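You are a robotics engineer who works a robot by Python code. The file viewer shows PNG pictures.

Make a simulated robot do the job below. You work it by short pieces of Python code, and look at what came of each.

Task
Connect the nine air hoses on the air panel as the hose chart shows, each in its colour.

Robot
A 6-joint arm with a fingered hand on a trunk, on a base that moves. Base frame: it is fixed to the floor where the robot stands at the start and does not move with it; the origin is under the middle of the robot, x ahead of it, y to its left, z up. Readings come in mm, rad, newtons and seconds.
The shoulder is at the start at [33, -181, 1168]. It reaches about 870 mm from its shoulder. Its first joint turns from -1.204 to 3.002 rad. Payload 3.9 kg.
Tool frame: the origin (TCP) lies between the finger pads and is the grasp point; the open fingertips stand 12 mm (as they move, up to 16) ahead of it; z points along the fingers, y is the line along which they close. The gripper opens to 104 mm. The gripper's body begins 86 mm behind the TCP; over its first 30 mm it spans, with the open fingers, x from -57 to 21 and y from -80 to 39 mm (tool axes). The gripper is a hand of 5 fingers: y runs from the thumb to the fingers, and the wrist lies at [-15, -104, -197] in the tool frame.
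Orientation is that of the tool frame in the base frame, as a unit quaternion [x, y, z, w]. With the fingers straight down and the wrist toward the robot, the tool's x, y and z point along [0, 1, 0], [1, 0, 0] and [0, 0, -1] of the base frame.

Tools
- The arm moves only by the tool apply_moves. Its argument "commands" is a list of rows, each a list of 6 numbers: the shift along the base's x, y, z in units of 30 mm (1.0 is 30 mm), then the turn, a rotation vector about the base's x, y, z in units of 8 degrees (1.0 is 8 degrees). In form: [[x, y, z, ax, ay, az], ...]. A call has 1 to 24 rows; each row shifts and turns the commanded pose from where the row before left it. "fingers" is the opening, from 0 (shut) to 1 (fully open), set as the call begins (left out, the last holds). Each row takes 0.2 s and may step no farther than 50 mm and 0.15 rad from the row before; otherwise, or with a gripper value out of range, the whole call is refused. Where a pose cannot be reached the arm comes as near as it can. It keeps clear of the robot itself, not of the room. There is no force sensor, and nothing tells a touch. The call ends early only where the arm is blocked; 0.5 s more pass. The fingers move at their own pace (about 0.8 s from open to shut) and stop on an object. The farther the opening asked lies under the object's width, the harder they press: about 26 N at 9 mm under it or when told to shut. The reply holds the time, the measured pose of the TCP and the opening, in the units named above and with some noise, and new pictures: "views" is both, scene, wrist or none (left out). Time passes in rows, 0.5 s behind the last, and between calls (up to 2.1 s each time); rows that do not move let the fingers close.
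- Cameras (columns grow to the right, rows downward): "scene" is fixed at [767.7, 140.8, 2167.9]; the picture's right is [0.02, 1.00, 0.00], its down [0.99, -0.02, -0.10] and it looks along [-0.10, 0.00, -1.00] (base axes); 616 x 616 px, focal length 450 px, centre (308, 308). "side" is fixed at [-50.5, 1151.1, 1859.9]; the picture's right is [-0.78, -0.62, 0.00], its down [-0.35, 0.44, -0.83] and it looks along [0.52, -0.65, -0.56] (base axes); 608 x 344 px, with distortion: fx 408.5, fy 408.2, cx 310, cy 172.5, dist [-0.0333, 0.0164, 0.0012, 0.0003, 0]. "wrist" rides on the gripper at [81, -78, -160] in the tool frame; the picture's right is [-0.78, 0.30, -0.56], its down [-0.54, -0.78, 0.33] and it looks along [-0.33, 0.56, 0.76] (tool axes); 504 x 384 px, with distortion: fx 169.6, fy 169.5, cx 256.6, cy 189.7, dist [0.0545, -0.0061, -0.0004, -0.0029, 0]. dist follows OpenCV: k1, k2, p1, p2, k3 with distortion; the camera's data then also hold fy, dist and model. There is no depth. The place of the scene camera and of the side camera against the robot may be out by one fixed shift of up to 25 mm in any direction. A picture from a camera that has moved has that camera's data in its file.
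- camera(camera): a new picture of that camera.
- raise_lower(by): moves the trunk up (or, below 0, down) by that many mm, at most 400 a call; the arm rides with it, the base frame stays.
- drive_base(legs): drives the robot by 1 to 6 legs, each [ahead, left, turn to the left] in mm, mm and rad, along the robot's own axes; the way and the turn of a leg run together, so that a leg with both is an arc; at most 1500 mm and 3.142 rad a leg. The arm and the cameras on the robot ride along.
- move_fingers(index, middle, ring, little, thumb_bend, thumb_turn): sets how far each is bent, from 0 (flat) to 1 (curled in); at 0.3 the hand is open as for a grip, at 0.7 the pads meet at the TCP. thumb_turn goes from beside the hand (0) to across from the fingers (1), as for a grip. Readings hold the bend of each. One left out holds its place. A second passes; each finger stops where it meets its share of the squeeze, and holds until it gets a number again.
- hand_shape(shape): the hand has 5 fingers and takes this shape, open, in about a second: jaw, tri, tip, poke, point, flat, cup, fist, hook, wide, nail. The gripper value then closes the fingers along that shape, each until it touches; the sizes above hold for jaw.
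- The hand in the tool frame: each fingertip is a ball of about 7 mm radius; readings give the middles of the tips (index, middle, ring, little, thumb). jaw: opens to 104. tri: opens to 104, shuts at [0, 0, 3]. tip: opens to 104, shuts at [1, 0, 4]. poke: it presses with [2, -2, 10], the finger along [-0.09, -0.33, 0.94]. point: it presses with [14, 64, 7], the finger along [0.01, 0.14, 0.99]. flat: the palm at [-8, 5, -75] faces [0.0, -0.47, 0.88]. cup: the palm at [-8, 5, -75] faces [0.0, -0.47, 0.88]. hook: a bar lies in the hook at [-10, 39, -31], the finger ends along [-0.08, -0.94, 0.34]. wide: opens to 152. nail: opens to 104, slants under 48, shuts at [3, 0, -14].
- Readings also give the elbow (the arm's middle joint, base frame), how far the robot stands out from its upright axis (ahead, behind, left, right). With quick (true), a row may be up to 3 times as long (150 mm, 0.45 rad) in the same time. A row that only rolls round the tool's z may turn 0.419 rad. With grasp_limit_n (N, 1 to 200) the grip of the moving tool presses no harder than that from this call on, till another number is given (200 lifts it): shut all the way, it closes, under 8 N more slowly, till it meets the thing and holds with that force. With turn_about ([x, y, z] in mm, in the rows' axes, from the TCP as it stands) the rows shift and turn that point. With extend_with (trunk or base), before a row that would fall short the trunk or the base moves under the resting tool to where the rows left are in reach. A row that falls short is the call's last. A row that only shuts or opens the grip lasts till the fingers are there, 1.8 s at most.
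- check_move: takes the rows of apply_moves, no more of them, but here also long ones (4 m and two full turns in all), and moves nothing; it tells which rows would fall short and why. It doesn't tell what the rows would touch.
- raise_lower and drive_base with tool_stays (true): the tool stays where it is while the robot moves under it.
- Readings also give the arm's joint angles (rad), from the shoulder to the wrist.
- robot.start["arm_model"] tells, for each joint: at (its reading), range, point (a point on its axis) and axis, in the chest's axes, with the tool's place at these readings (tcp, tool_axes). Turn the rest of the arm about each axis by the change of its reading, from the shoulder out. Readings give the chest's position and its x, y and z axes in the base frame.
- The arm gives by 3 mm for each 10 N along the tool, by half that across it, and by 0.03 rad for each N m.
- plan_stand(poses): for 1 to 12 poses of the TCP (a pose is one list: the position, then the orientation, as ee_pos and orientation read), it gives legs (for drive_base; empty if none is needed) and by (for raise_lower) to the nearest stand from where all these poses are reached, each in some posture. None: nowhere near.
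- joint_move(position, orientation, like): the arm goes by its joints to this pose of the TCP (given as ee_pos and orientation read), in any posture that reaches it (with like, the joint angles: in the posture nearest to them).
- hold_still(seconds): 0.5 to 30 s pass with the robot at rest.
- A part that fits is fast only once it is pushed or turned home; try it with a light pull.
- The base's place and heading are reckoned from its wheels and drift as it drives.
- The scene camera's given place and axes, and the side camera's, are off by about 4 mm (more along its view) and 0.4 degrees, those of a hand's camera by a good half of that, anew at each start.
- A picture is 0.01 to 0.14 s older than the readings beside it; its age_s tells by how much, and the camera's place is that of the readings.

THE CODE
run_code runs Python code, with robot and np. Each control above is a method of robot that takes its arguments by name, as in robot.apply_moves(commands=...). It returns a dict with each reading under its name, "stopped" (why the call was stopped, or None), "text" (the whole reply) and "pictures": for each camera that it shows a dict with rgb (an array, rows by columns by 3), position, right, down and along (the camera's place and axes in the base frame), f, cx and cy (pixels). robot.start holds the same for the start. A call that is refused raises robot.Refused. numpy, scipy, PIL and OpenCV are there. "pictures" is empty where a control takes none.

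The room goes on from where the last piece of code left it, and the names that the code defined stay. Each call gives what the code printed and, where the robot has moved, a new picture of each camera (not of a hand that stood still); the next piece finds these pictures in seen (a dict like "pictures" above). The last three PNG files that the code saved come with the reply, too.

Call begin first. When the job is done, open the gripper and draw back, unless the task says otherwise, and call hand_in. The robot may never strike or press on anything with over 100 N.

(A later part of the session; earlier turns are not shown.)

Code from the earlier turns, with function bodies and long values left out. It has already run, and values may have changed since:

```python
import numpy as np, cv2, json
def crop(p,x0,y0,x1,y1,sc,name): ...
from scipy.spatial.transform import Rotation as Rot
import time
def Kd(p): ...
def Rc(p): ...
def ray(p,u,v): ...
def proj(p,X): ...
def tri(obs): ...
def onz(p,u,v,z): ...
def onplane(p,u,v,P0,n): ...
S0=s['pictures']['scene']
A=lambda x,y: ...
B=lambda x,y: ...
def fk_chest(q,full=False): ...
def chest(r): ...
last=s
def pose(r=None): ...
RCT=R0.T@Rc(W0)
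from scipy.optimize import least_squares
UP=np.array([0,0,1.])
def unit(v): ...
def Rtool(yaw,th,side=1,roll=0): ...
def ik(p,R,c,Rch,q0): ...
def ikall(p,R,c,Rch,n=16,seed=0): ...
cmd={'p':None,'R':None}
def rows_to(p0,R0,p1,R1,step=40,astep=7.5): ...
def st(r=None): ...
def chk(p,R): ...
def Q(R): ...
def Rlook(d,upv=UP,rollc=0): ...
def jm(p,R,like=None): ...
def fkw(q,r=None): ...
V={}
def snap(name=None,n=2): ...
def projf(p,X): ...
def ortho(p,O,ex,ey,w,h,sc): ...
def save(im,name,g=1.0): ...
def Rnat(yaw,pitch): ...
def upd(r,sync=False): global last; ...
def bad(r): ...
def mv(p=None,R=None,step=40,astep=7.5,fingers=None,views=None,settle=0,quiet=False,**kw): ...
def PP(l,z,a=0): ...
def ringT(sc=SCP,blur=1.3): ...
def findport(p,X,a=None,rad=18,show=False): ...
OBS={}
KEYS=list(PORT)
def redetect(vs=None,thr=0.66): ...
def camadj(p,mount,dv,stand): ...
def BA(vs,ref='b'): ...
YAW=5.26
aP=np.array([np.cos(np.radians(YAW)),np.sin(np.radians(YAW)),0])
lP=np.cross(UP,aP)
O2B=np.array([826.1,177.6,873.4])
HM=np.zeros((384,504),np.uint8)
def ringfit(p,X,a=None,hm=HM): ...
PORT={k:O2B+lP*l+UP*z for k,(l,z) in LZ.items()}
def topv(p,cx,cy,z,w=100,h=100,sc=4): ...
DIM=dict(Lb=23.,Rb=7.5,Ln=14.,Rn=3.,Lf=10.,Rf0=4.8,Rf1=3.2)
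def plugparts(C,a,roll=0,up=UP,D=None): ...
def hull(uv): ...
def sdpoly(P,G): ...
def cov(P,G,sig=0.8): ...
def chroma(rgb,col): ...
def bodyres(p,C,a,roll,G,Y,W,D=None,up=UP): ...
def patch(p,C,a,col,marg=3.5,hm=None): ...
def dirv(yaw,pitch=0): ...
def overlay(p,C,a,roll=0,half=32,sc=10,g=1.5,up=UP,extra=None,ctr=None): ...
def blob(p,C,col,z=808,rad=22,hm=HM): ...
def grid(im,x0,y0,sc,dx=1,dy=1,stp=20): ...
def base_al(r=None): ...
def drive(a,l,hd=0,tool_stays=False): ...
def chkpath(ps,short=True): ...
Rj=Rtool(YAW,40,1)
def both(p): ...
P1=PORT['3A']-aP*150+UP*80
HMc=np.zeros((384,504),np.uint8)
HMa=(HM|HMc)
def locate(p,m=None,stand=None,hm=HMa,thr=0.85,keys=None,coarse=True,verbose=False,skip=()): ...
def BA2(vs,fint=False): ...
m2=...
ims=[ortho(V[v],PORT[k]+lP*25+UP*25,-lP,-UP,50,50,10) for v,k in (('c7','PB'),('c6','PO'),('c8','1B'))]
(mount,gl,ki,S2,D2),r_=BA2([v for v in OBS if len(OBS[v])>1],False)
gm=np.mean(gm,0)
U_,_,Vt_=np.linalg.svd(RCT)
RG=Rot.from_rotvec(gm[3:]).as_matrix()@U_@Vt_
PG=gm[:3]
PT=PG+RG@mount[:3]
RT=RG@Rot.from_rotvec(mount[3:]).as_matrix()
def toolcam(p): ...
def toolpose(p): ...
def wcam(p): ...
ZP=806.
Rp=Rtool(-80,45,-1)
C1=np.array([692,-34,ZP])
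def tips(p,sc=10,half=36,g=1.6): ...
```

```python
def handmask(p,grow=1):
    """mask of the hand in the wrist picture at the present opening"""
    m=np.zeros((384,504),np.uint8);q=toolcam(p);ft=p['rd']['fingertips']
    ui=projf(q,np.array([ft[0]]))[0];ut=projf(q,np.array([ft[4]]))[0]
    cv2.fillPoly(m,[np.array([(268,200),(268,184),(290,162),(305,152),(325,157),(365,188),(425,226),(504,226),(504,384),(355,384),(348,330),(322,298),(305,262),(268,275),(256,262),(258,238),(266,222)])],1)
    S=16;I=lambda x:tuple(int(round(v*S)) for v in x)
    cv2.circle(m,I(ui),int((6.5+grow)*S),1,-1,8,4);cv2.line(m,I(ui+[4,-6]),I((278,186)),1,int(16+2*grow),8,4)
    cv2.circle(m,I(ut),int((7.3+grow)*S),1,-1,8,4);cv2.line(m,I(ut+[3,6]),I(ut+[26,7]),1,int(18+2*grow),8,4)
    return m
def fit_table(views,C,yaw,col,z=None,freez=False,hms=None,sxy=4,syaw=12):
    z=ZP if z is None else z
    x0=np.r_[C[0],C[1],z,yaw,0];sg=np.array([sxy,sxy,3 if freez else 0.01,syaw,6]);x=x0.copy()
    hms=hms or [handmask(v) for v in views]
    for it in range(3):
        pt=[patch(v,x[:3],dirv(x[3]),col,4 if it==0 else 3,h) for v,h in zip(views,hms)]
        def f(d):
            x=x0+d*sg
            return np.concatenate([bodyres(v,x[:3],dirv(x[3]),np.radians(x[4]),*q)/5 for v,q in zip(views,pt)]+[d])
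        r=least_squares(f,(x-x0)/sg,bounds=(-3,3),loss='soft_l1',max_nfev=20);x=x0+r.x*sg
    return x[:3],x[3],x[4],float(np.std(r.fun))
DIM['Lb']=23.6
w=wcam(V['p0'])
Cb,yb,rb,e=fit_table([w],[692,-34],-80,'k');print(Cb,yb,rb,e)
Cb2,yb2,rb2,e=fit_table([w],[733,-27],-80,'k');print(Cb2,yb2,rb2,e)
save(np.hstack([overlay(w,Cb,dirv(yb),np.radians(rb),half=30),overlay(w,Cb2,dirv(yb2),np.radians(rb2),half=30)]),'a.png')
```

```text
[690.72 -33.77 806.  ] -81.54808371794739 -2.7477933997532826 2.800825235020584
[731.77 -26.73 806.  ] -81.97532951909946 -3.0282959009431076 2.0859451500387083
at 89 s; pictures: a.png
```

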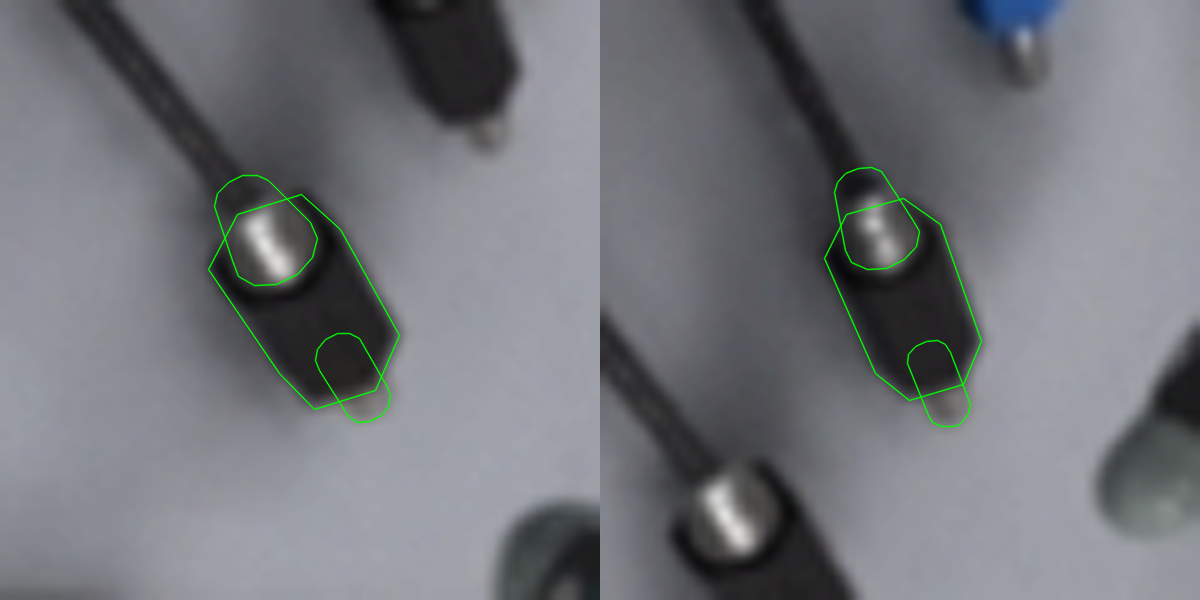

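```python
PIN=np.array([0.3,-0.9,3.3])
def goto(p,R=None,tol=0.8,n=2,**kw):
    """move, then correct on the measured pose"""
    R=cmd['R'] if R is None else R
    r=mv(p,R,settle=1,quiet=True,**kw)
    if bad(r): return r
    for i in range(n):
        w=snap(n=1);t,Rm=toolpose(w);e=np.array(p)-t;ea=Rot.from_matrix(R@Rm.T).as_rotvec()
        if np.linalg.norm(e)<tol and np.linalg.norm(ea)<0.008: break
        if np.linalg.norm(e)>12: print('big error',e);break
        cmd['p']=t;cmd['R']=Rm
        r=mv(p,R,settle=1,quiet=True)
    return r
Rp=Rtool(yb,45,-1);G=Cb-dirv(yb)*1.5-Rp@PIN
goto(np.r_[G[:2],825],Rp);st()
for z in (815,812,811,810,809,808,807,806):
    r=mv(np.r_[G[:2],z],settle=1,quiet=True);w=snap(n=1);t,Rm=toolpose(w)
    print(z,r['ee_pos'],t,'dz',round(t[2]-z,1),r['fingertips'][0],r['fingertips'][4],np.degrees(Rot.from_matrix(Rm@Rp.T).as_rotvec()))
    if t[2]-z>1.6: break
```

```text
t 91.5 pos [690.8, -30.0, 824.5] w 29.0 q [0.304, 0.368, 0.0, 1.218, -0.342, -0.763, -0.141] base [108.7, 441.4, 0.09] trunk [-372.0, 85.0]
815 [690.9, -28.5, 814.7] [690.97 -28.55 814.61] dz -0.4 [0.0, 22.2, 4.1] [0.6, -23.9, 3.7] [ 0.31 -0.05  0.09]
812 [691.1, -29.4, 812.9] [691.04 -29.53 812.73] dz 0.7 [0.0, 22.2, 4.1] [0.6, -23.9, 3.7] [0.32 0.03 0.06]
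811 [691.6, -28.8, 812.9] [691.07 -28.96 812.88] dz 1.9 [0.0, 22.2, 4.1] [0.6, -23.9, 3.7] [ 0.28 -0.09  0.04]
at 93 s; pictures: scene, wrist, side
```

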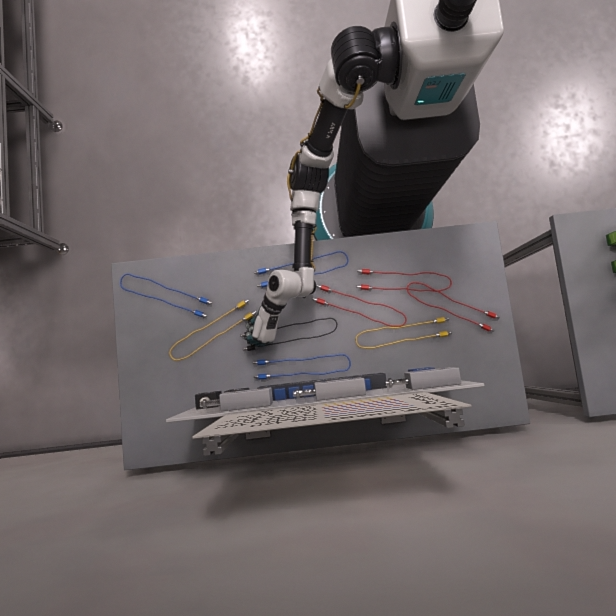

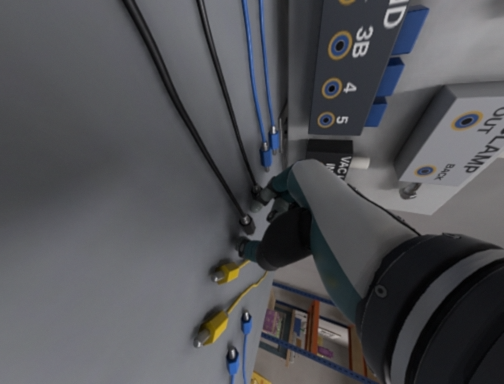

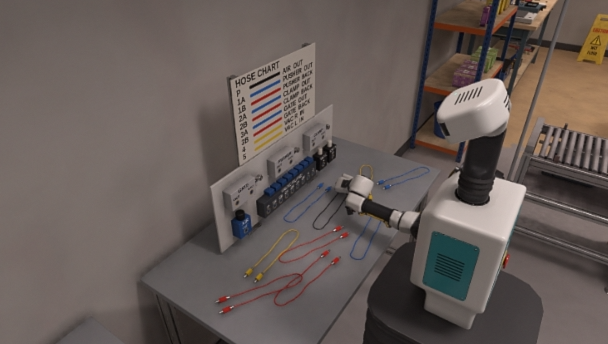

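```python
for z in (810,809,808,807):
    r=mv(np.r_[G[:2],z],settle=1,quiet=True);w=snap(n=1);t,Rm=toolpose(w)
    print(z,r['ee_pos'],t,'dz',round(t[2]-z,1),r['fingertips'][0],r['fingertips'][4],np.degrees(Rot.from_matrix(Rm@Rp.T).as_rotvec()))
    if t[2]-z>3.5: break
w=wcam(snap('p1'))
save(overlay(w,Cb,dirv(yb),np.radians(rb),half=40,sc=12,g=2),'a.png')
print(fit_table([wcam(V['p0']),w],Cb,yb,'k',freez=True))
```

```text
810 [691.6, -29.2, 811.1] [691.49 -29.21 811.28] dz 1.3 [0.0, 22.2, 4.1] [-1.1, -24.5, 2.3] [ 0.28 -0.08  0.09]
809 [691.5, -29.2, 810.9] [691.32 -29.25 811.1 ] dz 2.1 [0.0, 22.2, 4.1] [-1.1, -24.5, 2.3] [ 0.25 -0.12  0.07]
808 [691.5, -29.1, 810.8] [691.57 -29.09 810.69] dz 2.7 [0.0, 22.2, 4.1] [-1.1, -24.5, 2.3] [ 0.13 -0.15  0.09]
807 [691.4, -29.1, 810.6] [691.57 -29.06 810.64] dz 3.6 [0.8, 22.5, 4.2] [-1.1, -24.5, 2.3] [ 0.02 -0.14  0.13]
(array([691.97, -36.06, 804.82]), np.float64(-80.5231747776181), np.float64(-0.908384064030385), 2.646277920283771)
at 96 s; pictures: scene, wrist, side, a.png
```

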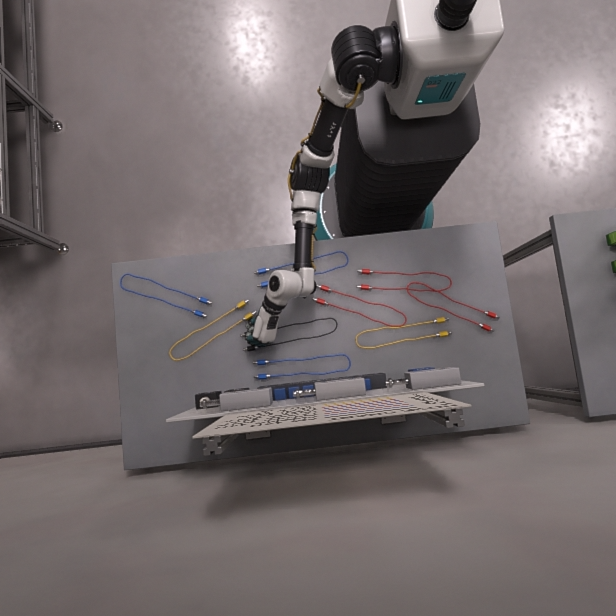

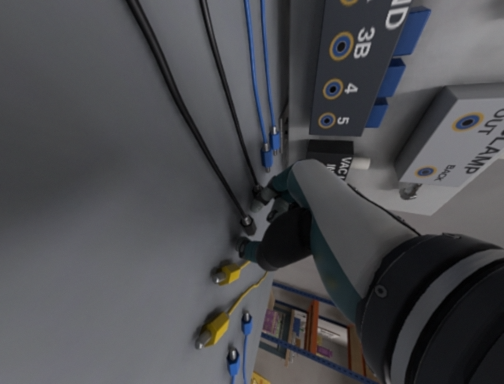

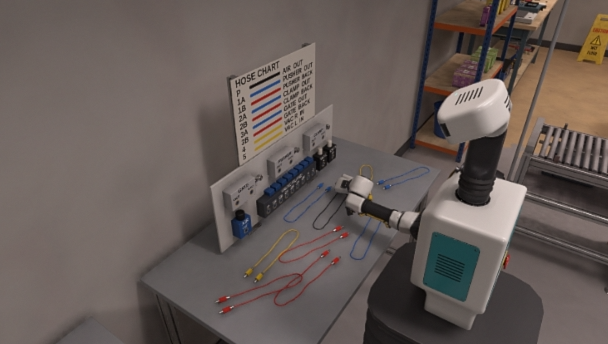

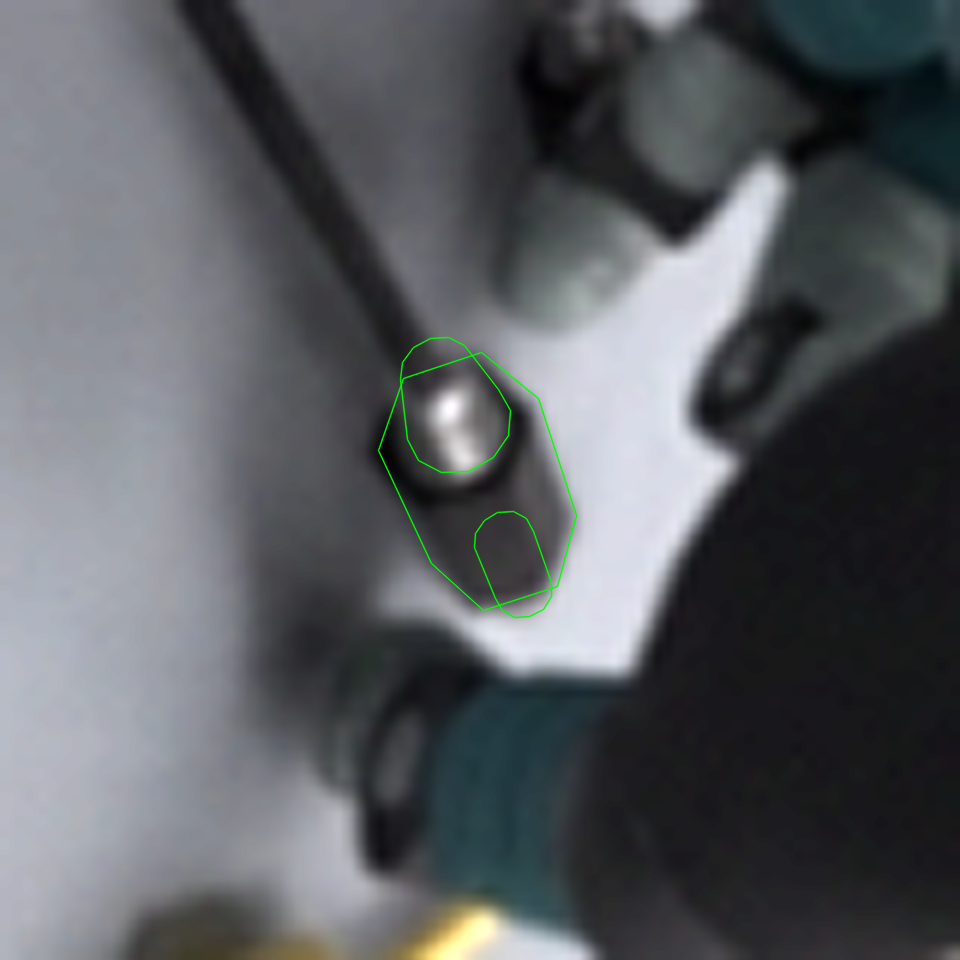

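```python
mv(np.r_[G[:2]+dirv(yb)[:2]*1.0,809.5],settle=1,quiet=True)
r=mv(fingers=0.0,settle=4,quiet=True);print(r['width'],r['fingertips'],r['ee_pos'],r['bend'])
w1=wcam(snap('p2'))
r=mv(cmd['p']+[0,0,16],step=4,settle=2,quiet=True);print(r['width'],r['fingertips'],r['ee_pos'])
w2=wcam(snap('p3'))
save(np.hstack([overlay(toolcam(V[v]),np.zeros(3),None,half=36,sc=11,g=2) for v in ('p2','p3')]),'a.png')
```

```text
6.8 [[0.2, 11.6, 4.6], [-7.5, -2.9, -54.2], [-24.5, -6.9, -62.1], [-35.2, -8.0, -67.4], [-0.4, -10.5, 2.2]] [692.1, -30.9, 811.5] [0.65, 0.97, 0.99, 1.0, 0.67, 1.0]
7.5 [[0.2, 11.6, 4.6], [-8.3, -1.8, -59.8], [-25.6, -3.6, -65.1], [-36.9, -4.9, -70.7], [0.7, -12.4, 2.7]] [690.9, -31.0, 827.1]
at 100 s; pictures: scene, wrist, side, a.png
```

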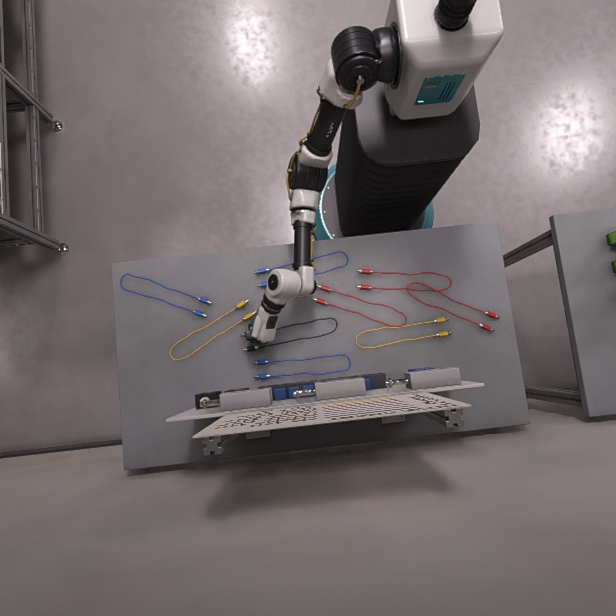

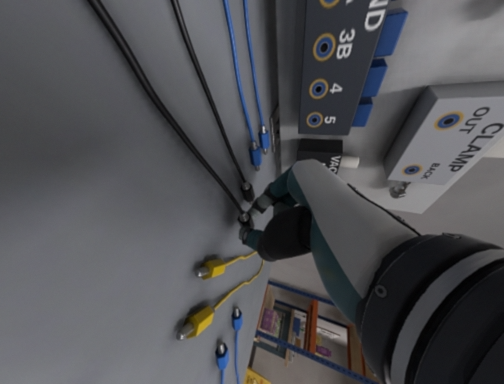

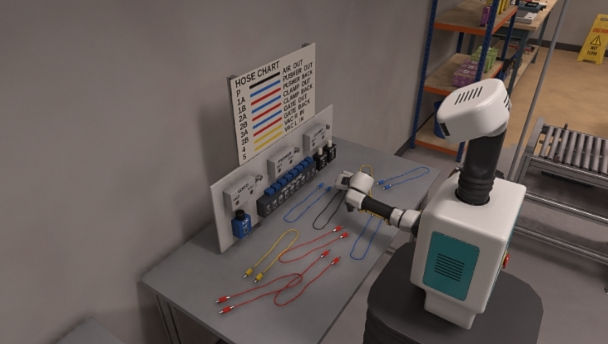

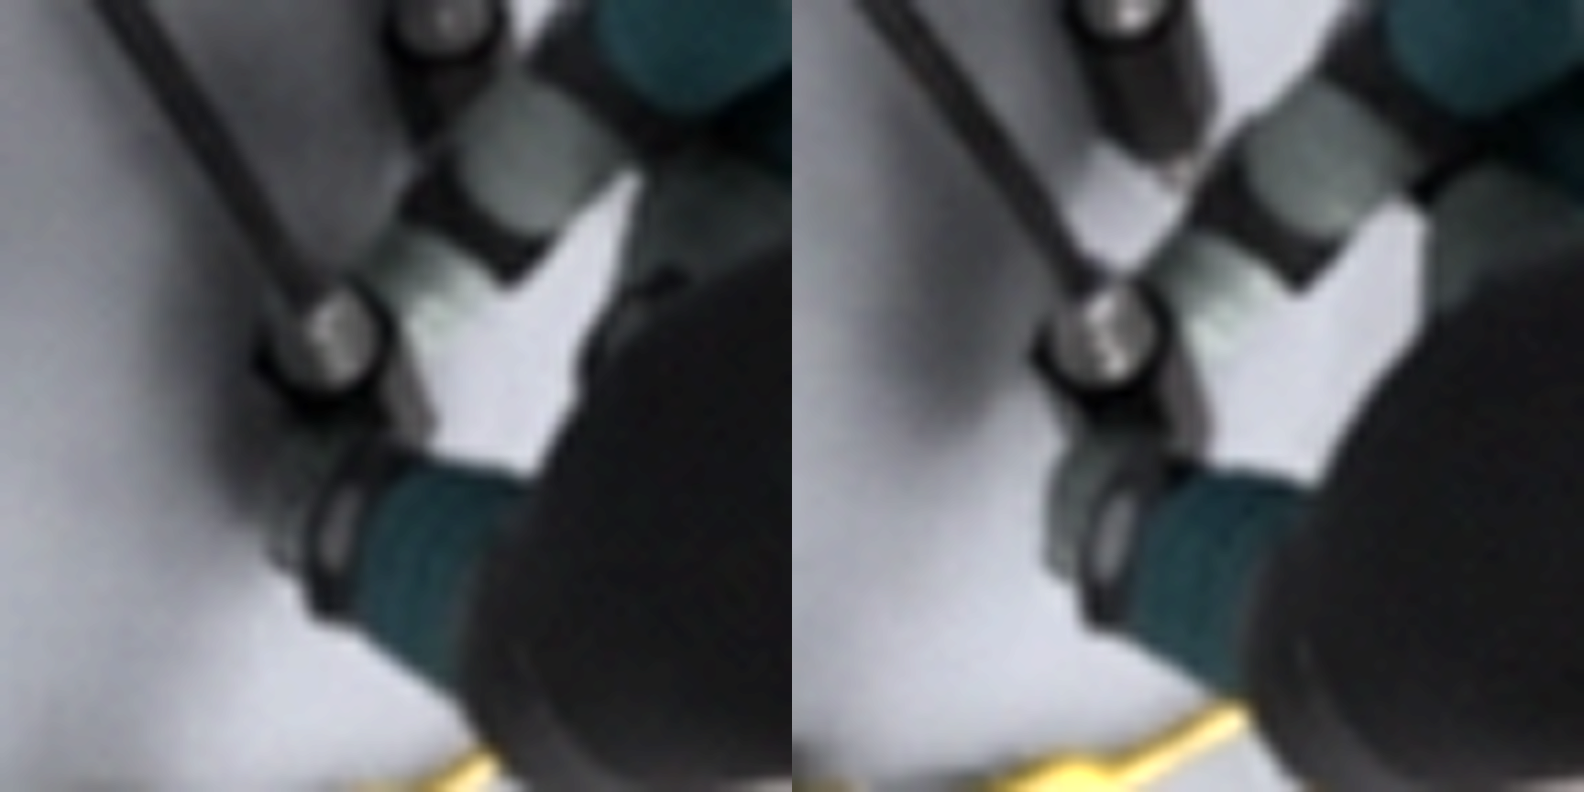

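```python
def fit_hand(p,C0,a0,up0,col,sg=(1.5,1.5,1.0,5,2,15),roll0=0,hm=None,marg=3):
    """fit in the tool frame; C0,a0,up0 prior; sg: axial, lateral, up, yaw, pitch, roll"""
    q=toolcam(p);hm=handmask(p,0.5) if hm is None else hm;sg=np.array(sg,float);a0=unit(a0);u0=unit(up0-a0*(up0@a0));s0=np.cross(u0,a0)
    def un(d):
        x=d*sg;y,pt=np.radians(x[3:5])
        return C0+a0*x[0]+s0*x[1]+u0*x[2],a0*np.cos(y)*np.cos(pt)+s0*np.sin(y)*np.cos(pt)+u0*np.sin(pt),np.radians(roll0+x[5])
    d=np.zeros(6)
    for it in range(3):
        C,a,ro=un(d);pt=patch(q,C,a,col,marg,hm)
        r=least_squares(lambda d:np.r_[bodyres(q,*un(d),*pt,up=u0)/5,d],d,bounds=(-4,4),loss='soft_l1',max_nfev=20);d=r.x
    return *un(d),d*sg,r.cost
t2,R2=toolpose(V['p2'])
Cw=np.array([691.3,-34.5,805.6]);C0=R2.T@(Cw-t2);a0=R2.T@dirv(-81);u0=R2.T@UP;print(C0,a0,u0)
ims=[]
for v in ('p2','p3'):
    for r0 in (0,):
        C,a,ro,x,cost=fit_hand(V[v],C0,a0,u0,'k',roll0=r0);print(v,C,a,np.degrees(ro),x,cost,'nose',C+a*25.8)
        im=overlay(toolcam(V[v]),C,a,ro,half=24,sc=16,g=2,up=u0,ctr=(248,222));hm=handmask(V[v],0.5)[222-24:222+24,248-24:248+24]
        im[cv2.resize(hm,None,fx=16,fy=16,interpolation=0)>0,0]+=40;ims.append(im)
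save(np.hstack(ims),'a.png')
```

```text
[ 1.84 -2.13  7.47] [-0.71  0.01  0.7 ] [-0.7   0.01 -0.71]
p2 [ 4.73 -1.9   2.47] [-0.68  0.02  0.74] 0.14180897264128778 [-5.58  0.25  1.51  0.84 -2.52  0.14] 168.22993604932753 nose [-12.75  -1.36  21.44]
p3 [ 5.48 -2.07  3.91] [-0.7   0.01  0.72] -0.08685348105334867 [-5.1   0.09 -0.04 -0.02 -1.14 -0.09] 276.0098857499917 nose [-12.45  -1.91  22.45]
at 100 s; pictures: a.png
```

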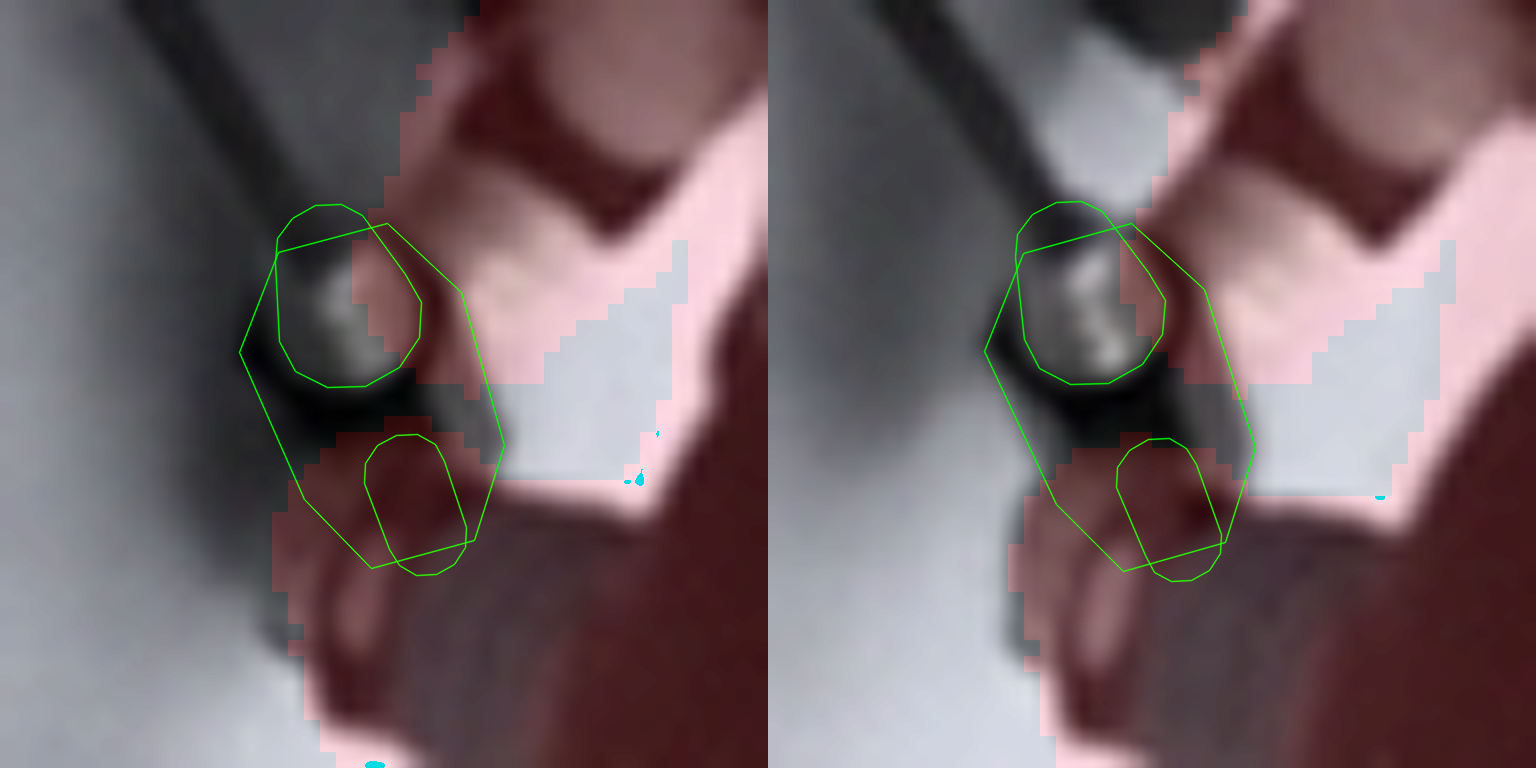

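```python
SOFF=np.array([-18.3,5.5,0])
def AL(a,l,z=None): X=O2B+aP*a+lP*l;X[2]=ZP if z is None else z;return X
def toAL(X): d=np.array(X,float)-O2B;return np.array([d@aP,d@lP,X[2]])
def scene(n=3):
    rs=[robot.camera(camera='scene')['pictures']['scene'] for _ in range(n)];p=dict(rs[-1])
    p['rgb']=np.mean([r['rgb'] for r in rs],0).round().astype(np.uint8);p['position']=p['position']+SOFF;return p
def tmap(p=None,l0=620,l1=-620,a0=60,a1=-440,sc=1.3,name='m.png',g=1.35):
    p=p or scene();im=ortho(p,AL(a0,l0),-lP,-aP,l0-l1,a0-a1,sc);im=np.clip(im*float(g),0,255).astype(np.uint8);o=im.copy()
    for l in range(-600,601,100):
        x=int((l0-l)*sc);cv2.line(o,(x,0),(x,o.shape[0]),(0,255,0),1)
    for a in range(-400,1,100):
        y=int((a0-a)*sc);cv2.line(o,(0,y),(o.shape[1],y),(0,255,0),1)
    im=cv2.addWeighted(im,0.8,o,0.2,0)
    for l in range(-600,601,100): cv2.putText(im,str(l),(int((l0-l)*sc)+2,im.shape[0]-5),0,0.45,(0,255,0),1)
    for a in range(-400,1,100): cv2.putText(im,str(a),(2,int((a0-a)*sc)-3),0,0.45,(0,255,0),1)
    if name: save(im,name)
    return im
S0c=dict(S0);S0c['position']=S0['position']+SOFF
tmap(S0c,name='a.png')
print(toAL(Cb),toAL(Cb2))
Rq=Rtool(0,45,-1);T=AL(-190,-90,835)
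print(chkpath([(cmd['p']+[0,0,10],cmd['R']),(T,Rq),(T-[0,0,25],Rq)]))
```

```text
[-154.19 -198.07  806.  ] [-112.67 -194.82  806.  ]
every row is in reach
at 100 s; pictures: scene, wrist, side, a.png
```

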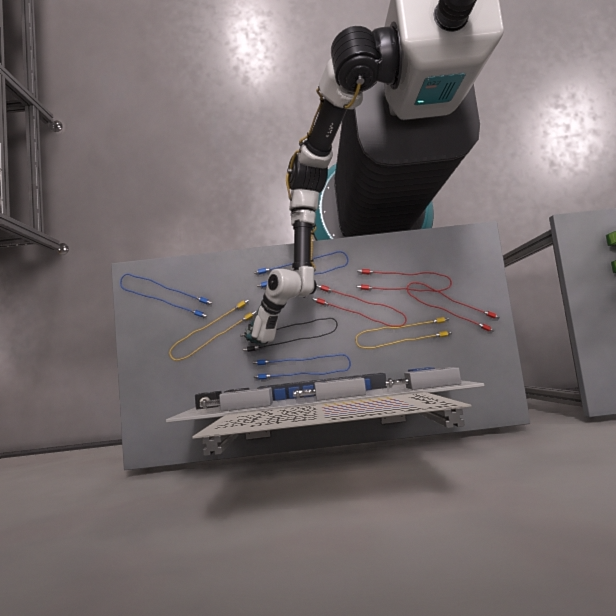

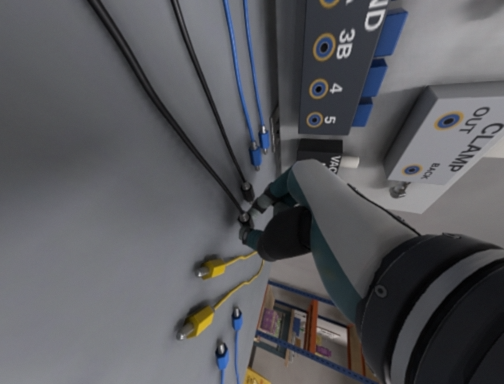

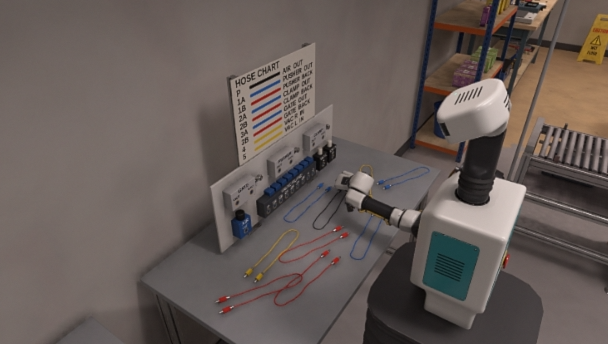

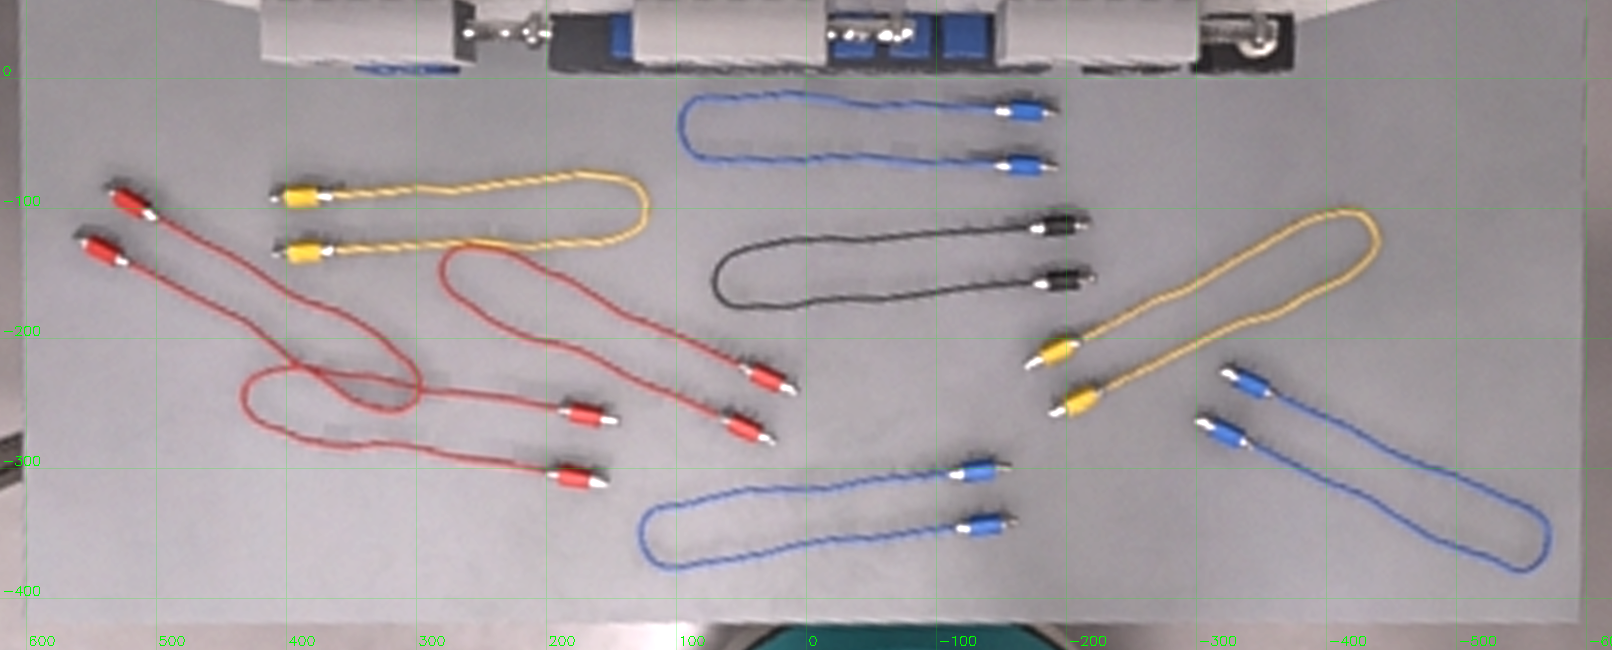

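```python
T=AL(-165,-90,830);Rq=Rtool(YAW,45,-1)
mv(cmd['p']+[0,0,8],step=8);r=mv(T,Rq,step=12,astep=6,settle=2);st();snap('p4')
r=mv(np.r_[T[:2],812],step=5,settle=2);print(r['width'],r['ee_pos']);snap('p5')
save(np.hstack([overlay(toolcam(V[v]),np.zeros(3),None,half=36,sc=7,g=2) for v in ('p3','p4','p5')]),'a.png')
tmap()
```

```text
t 104.5 pos [670.2, 73.5, 831.1] w 0.0 q [0.279, 0.737, 0.0, 1.292, 1.58, -1.148, -2.217] base [108.7, 441.4, 0.09] trunk [-372.0, 85.0]
0.0 [669.9, 71.5, 810.6]
at 106 s; pictures: scene, wrist, side, a.png, m.png
```

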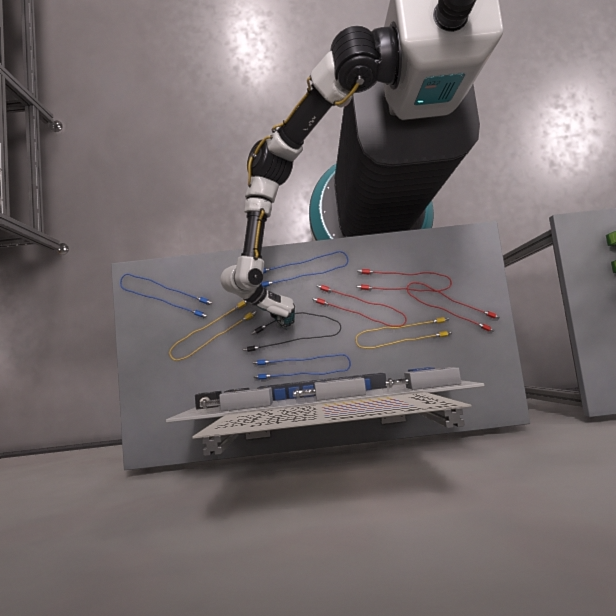

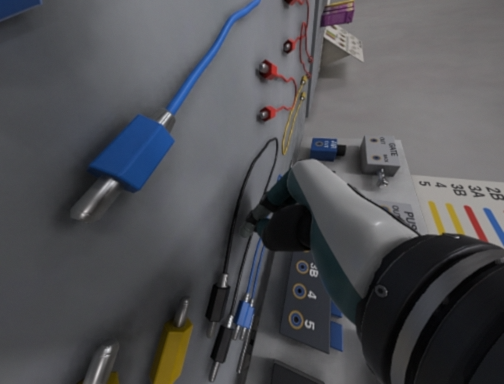

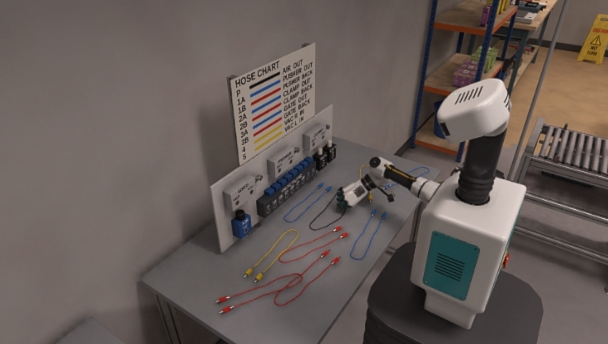

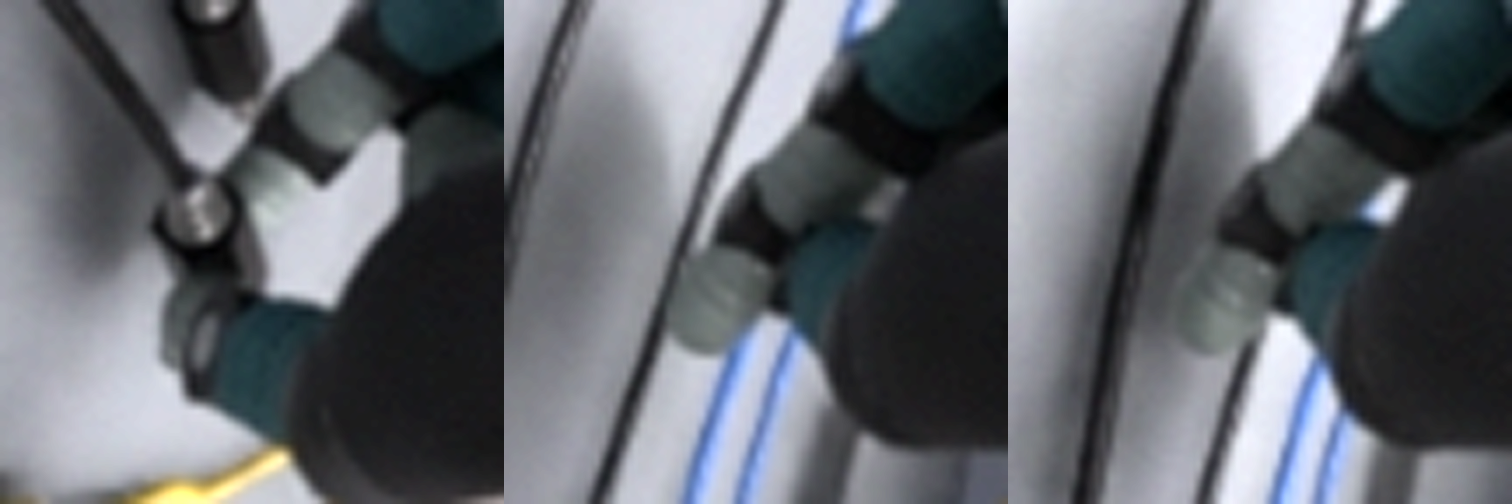

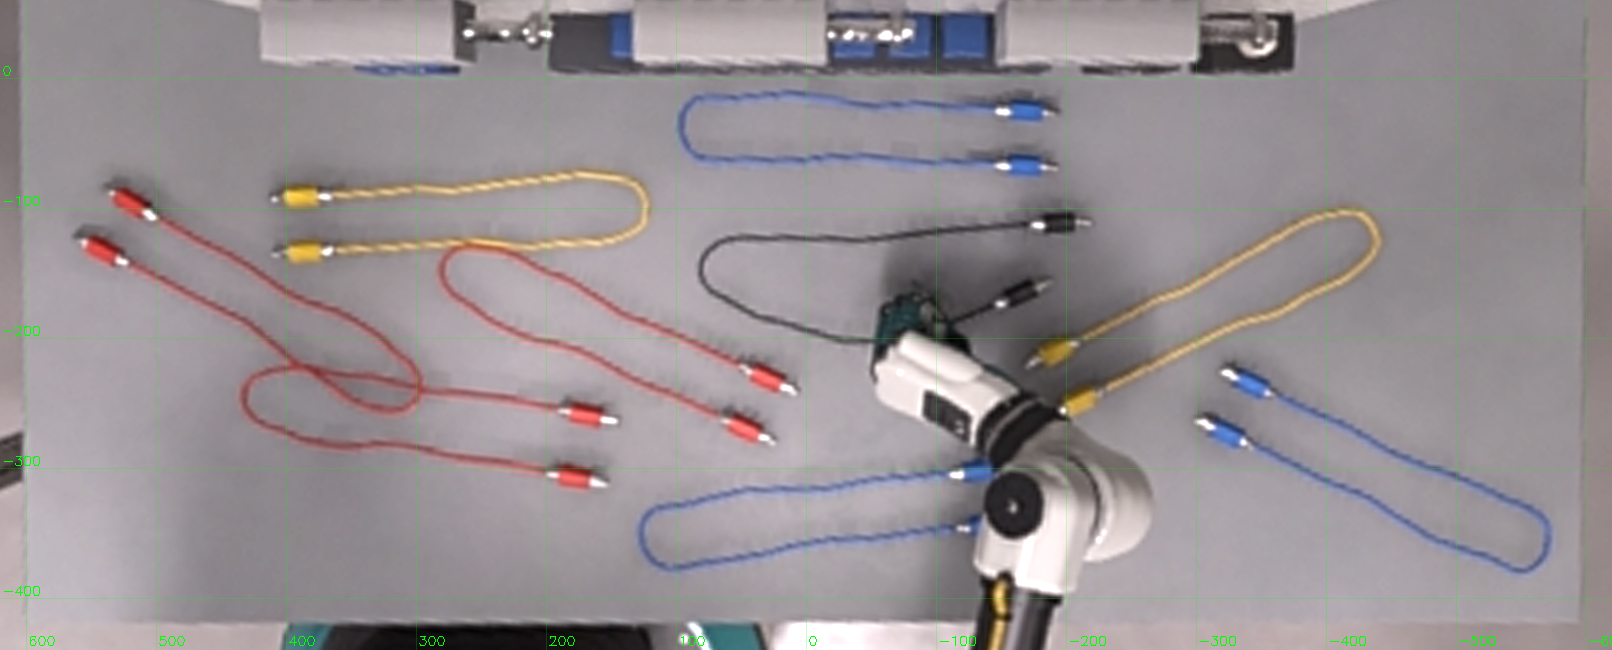

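```python
mv(cmd['p']+[0,0,100],fingers=0.3);mv([640,200,1100],Rnat(5,35));mv([620,220,1400],Rnat(5,70))
Rs=Rot.from_rotvec(lP*-0.12).as_matrix()@Rtool(YAW,90,1);Ps=np.array([690,160,1800.])
print(chkpath([([680,200,1700],Rnat(5,80)),(Ps,Rs)]))
```

```text
pose off by [ 0.8 -2.6 -1.4] 0.5 deg
  pose off by [2.2 0.8 2.5] 0.6 deg
every row is in reach
at 113 s; pictures: scene, wrist, side
```

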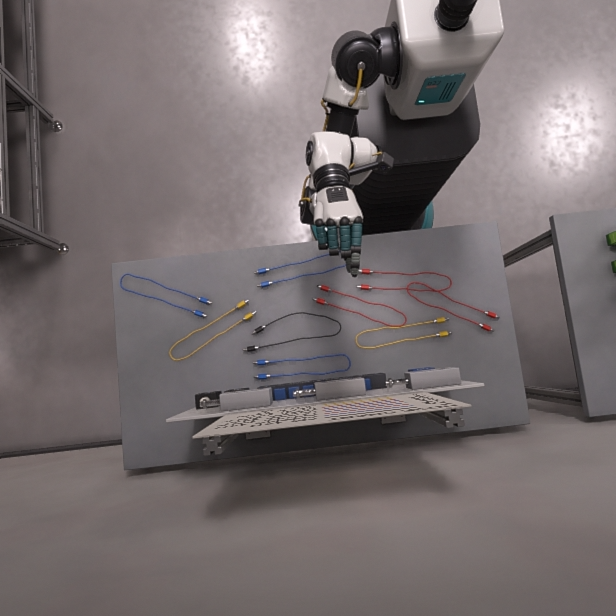

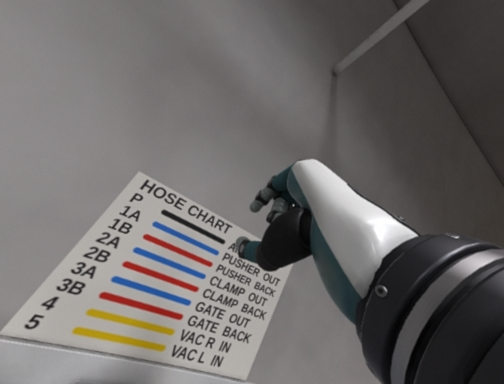

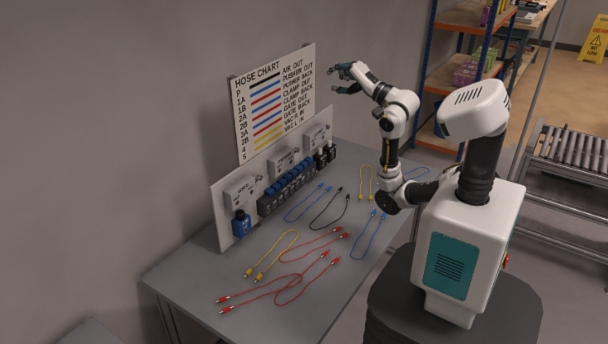

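```python
mv([680,200,1700],Rnat(5,80));mv(Ps,Rs,settle=2);st()
ims=[];p_,R_=pose()
for sh in ('tip','nail'):
    upd(robot.hand_shape(shape=sh))
    for f in (0.3,0.12):
        r=mv(fingers=f,settle=4,quiet=True);Sh=scene(2);Sh['position']=Sh['position']-SOFF;print(sh,f,r['width'],r['fingertips'],r['bend'])
        ims.append(grid(ortho(Sh,p_+R_@[0,-60,-70],R_[:,1],R_[:,2],120,100,6),-60,-70,6,stp=10))
save(np.vstack([np.hstack(ims[:2]),np.hstack(ims[2:])]),'a.png',1.3)
```

```text
t 118.9 pos [690.1, 158.5, 1801.7] w 32.6 q [2.155, -0.005, 0.0, 0.719, -0.688, -1.246, 1.831] base [108.7, 441.4, 0.09] trunk [-372.0, 85.0]
tip 0.3 30.4 [[-0.7, 21.8, 4.1], [-7.8, -4.6, -46.7], [-24.6, -7.1, -54.8], [-35.9, -8.0, -62.2], [-0.8, -23.7, 3.5]] [0.58, 0.93, 0.95, 0.96, 0.59, 1.0]
tip 0.12 9.8 [[1.3, 12.7, 3.5], [-9.0, -3.7, -46.9], [-24.6, -7.1, -54.8], [-37.1, -8.3, -61.8], [0.0, -14.1, 3.1]] [0.64, 0.93, 0.95, 0.96, 0.66, 1.0]
nail 0.3 30.6 [[1.9, 22.3, -13.7], [-9.0, -3.7, -46.9], [-24.6, -7.1, -54.8], [-36.0, -8.0, -62.3], [1.5, -22.5, -15.0]] [0.7, 0.93, 0.95, 0.96, 0.5, 1.0]
nail 0.12 12.8 [[2.9, 13.7, -14.1], [-9.0, -3.7, -46.9], [-24.6, -7.1, -54.8], [-36.0, -8.0, -62.3], [1.5, -14.2, -15.3]] [0.73, 0.93, 0.95, 0.96, 0.5, 1.0]
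at 130 s; pictures: scene, wrist, side, a.png
```

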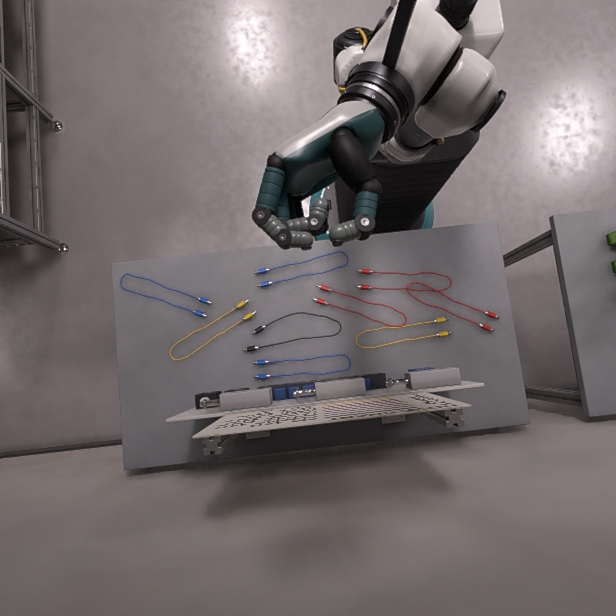

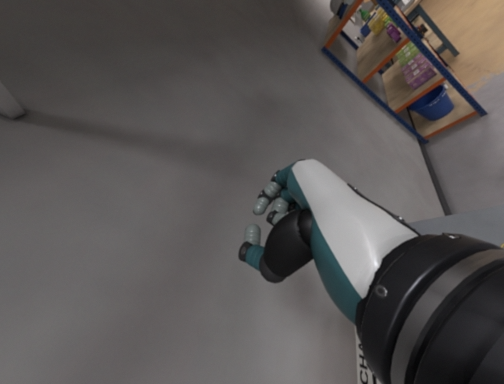

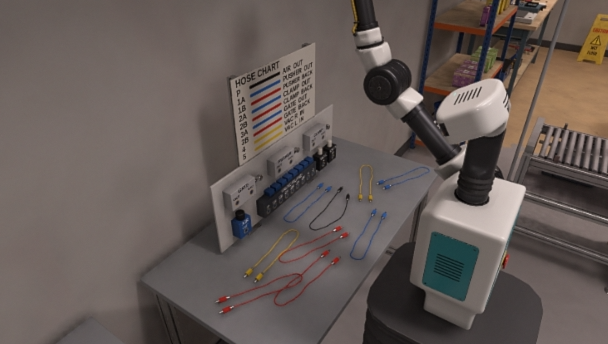

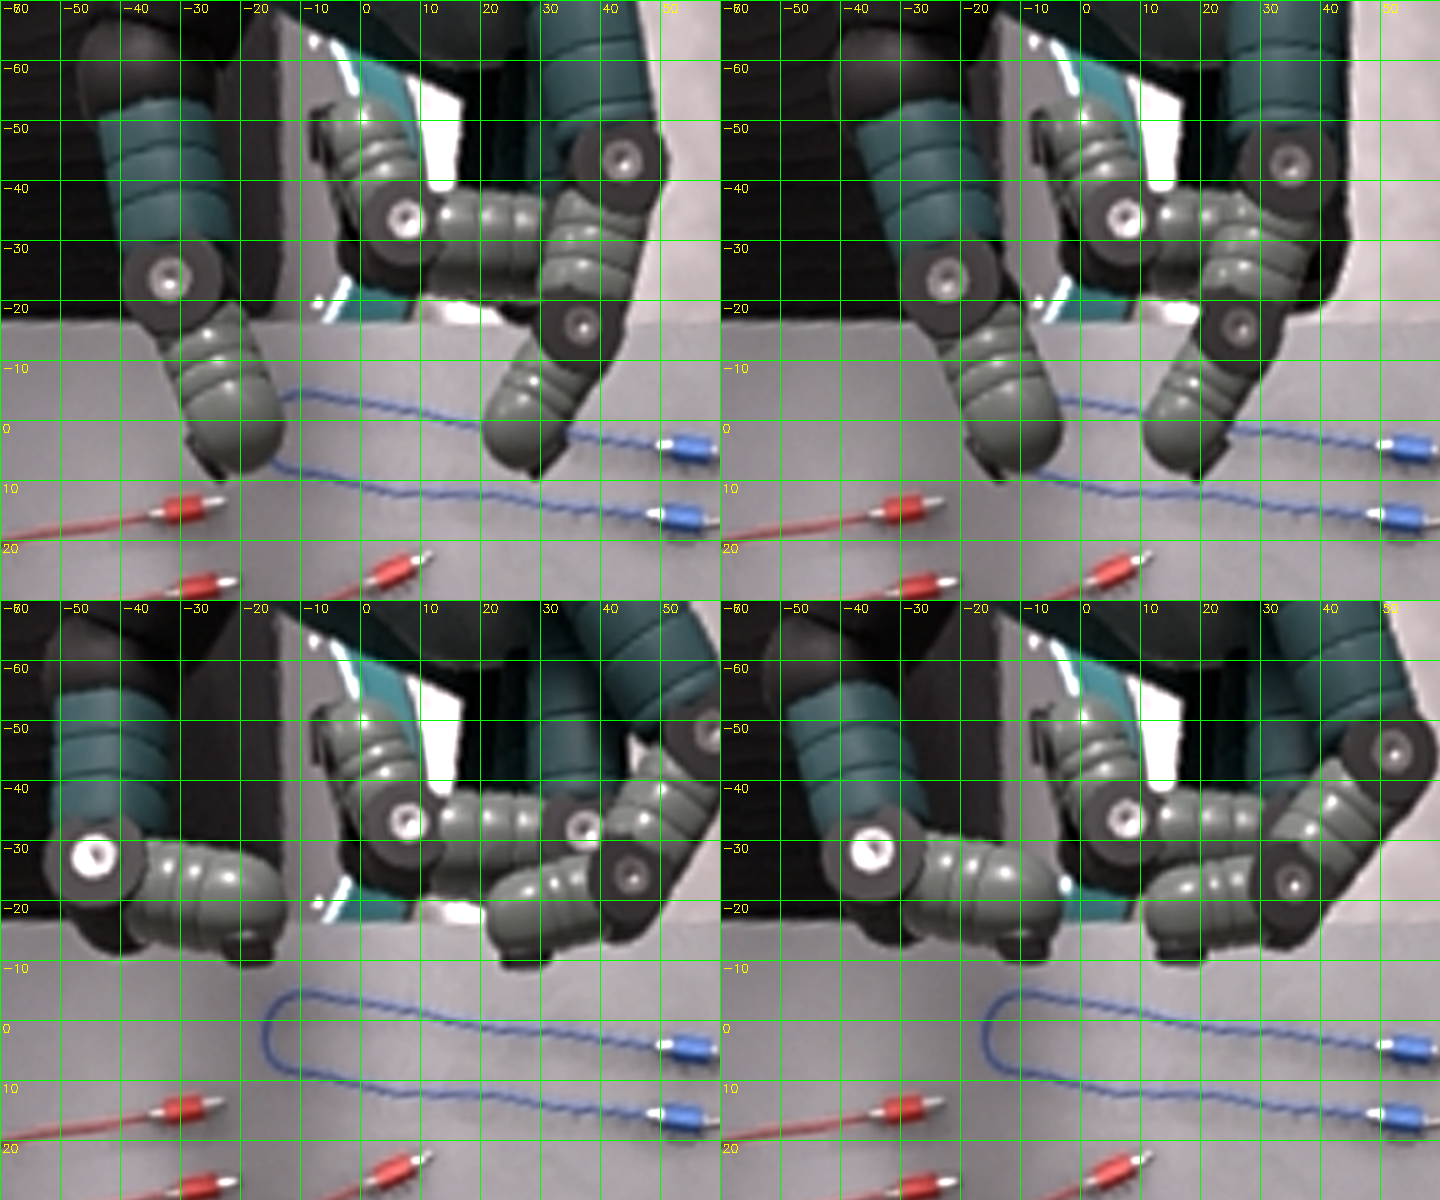

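```python
upd(robot.hand_shape(shape='tip'));mv(fingers=0.3,settle=2,quiet=True)
mv([680,200,1700],Rnat(5,80));mv([620,220,1400],Rnat(5,70));mv([640,200,1080],Rnat(5,35));st()
def chest_rel(r=None):
    r=r or last;c,Rch=chest(r);b=r['robot x, y, heading'];Rz=Rot.from_rotvec([0,0,b[2]]).as_matrix()
    return Rz.T@(c-[b[0],b[1],0]),Rz.T@Rch
def chest_at(a,l,hd):
    cr,Rr=chest_rel();Rz=Rot.from_euler('z',YAW+hd,degrees=True).as_matrix();return AL(a,l,0)+Rz@cr,Rz@Rr
QN=np.array([0.35,0.3,0,1.5,0,-0.9,0])
def margin(q):
    p,R,P=fk_chest(q,True);cam=p+R@PT;A_,B_=P[4],P[5];t=np.clip((cam-A_)@(B_-A_)/((B_-A_)@(B_-A_)),0,1);dc=np.linalg.norm(cam-A_-t*(B_-A_))
    return min((q[1]+0.2)/0.25,(1.25-q[1])/0.3,(q[3]-0.35)/0.35,(2.45-q[3])/0.3,(-q[5]-0.15)/0.25,(1.98+q[5])/0.25,(2.95-abs(q[6]))/0.3,(2.8-abs(q[4]))/0.3,(dc-62)/15)
def posture(p,R,c,Rch):
    x=Rch.T@R[:,0];q0=QN.copy();yw=np.arctan2(x[1],x[0]);q0[6]=np.clip(-(((yw-np.pi/2)+np.pi)%(2*np.pi)-np.pi),-2.6,2.6);q0[4]=-0.4*q0[6]
    q,e=ik(p,R,c,Rch,q0);return q,(margin(q) if e<0.5 else -1-e/50)
def plan(poses,As=(-690,),Ls=range(-260,481,60),Hs=(-15,0,15),top=3):
    out=[];a0,l0,h0=base_al()
    for a in As:
        for l in Ls:
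            for h in Hs:
                c,Rch=chest_at(a,l,h);m=9
                for p,R in poses:
                    m=min(m,posture(p,R,c,Rch)[1])
                    if m<-0.5: break
                out.append((round(min(m,1.3)-abs(h)/100-abs(l-l0)/3000,2),round(m,2),a,l,h))
    out.sort(reverse=True);return out[:top]
Ry=Rtool(121,40,1);Cy=AL(-210,-190)
t0=time.time();print(plan([(Cy,Ry),(Cy+UP*60,Ry)]));print(plan([(Cy,Ry),(PORT['5']-aP*12,Rj),(PORT['5']-aP*90,Rj)]),time.time()-t0)
```

```text
pose off by [1.7 2.2 1.8] 0.4 deg
  pose off by [0.1 3.  0.6] 0.4 deg
t 140.9 pos [640.1, 203.0, 1080.6] w 30.3 q [0.134, 0.398, 0.0, 2.321, 0.178, -1.15, 0.297] base [108.7, 441.4, 0.09] trunk [-372.0, 85.0]
[(np.float64(1.22), np.float64(1.76), -690, 100, 0), (np.float64(1.2), np.float64(2.13), -690, 40, 0), (np.float64(1.18), np.float64(1.97), -690, -20, 0)]
[(np.float64(0.92), np.float64(1.15), -690, 100, 15), (np.float64(0.84), np.float64(1.04), -690, 160, 15), (np.float64(0.55), np.float64(0.61), -690, 160, 0)] 10.026593208312988
at 141 s; pictures: scene, wrist, side
```

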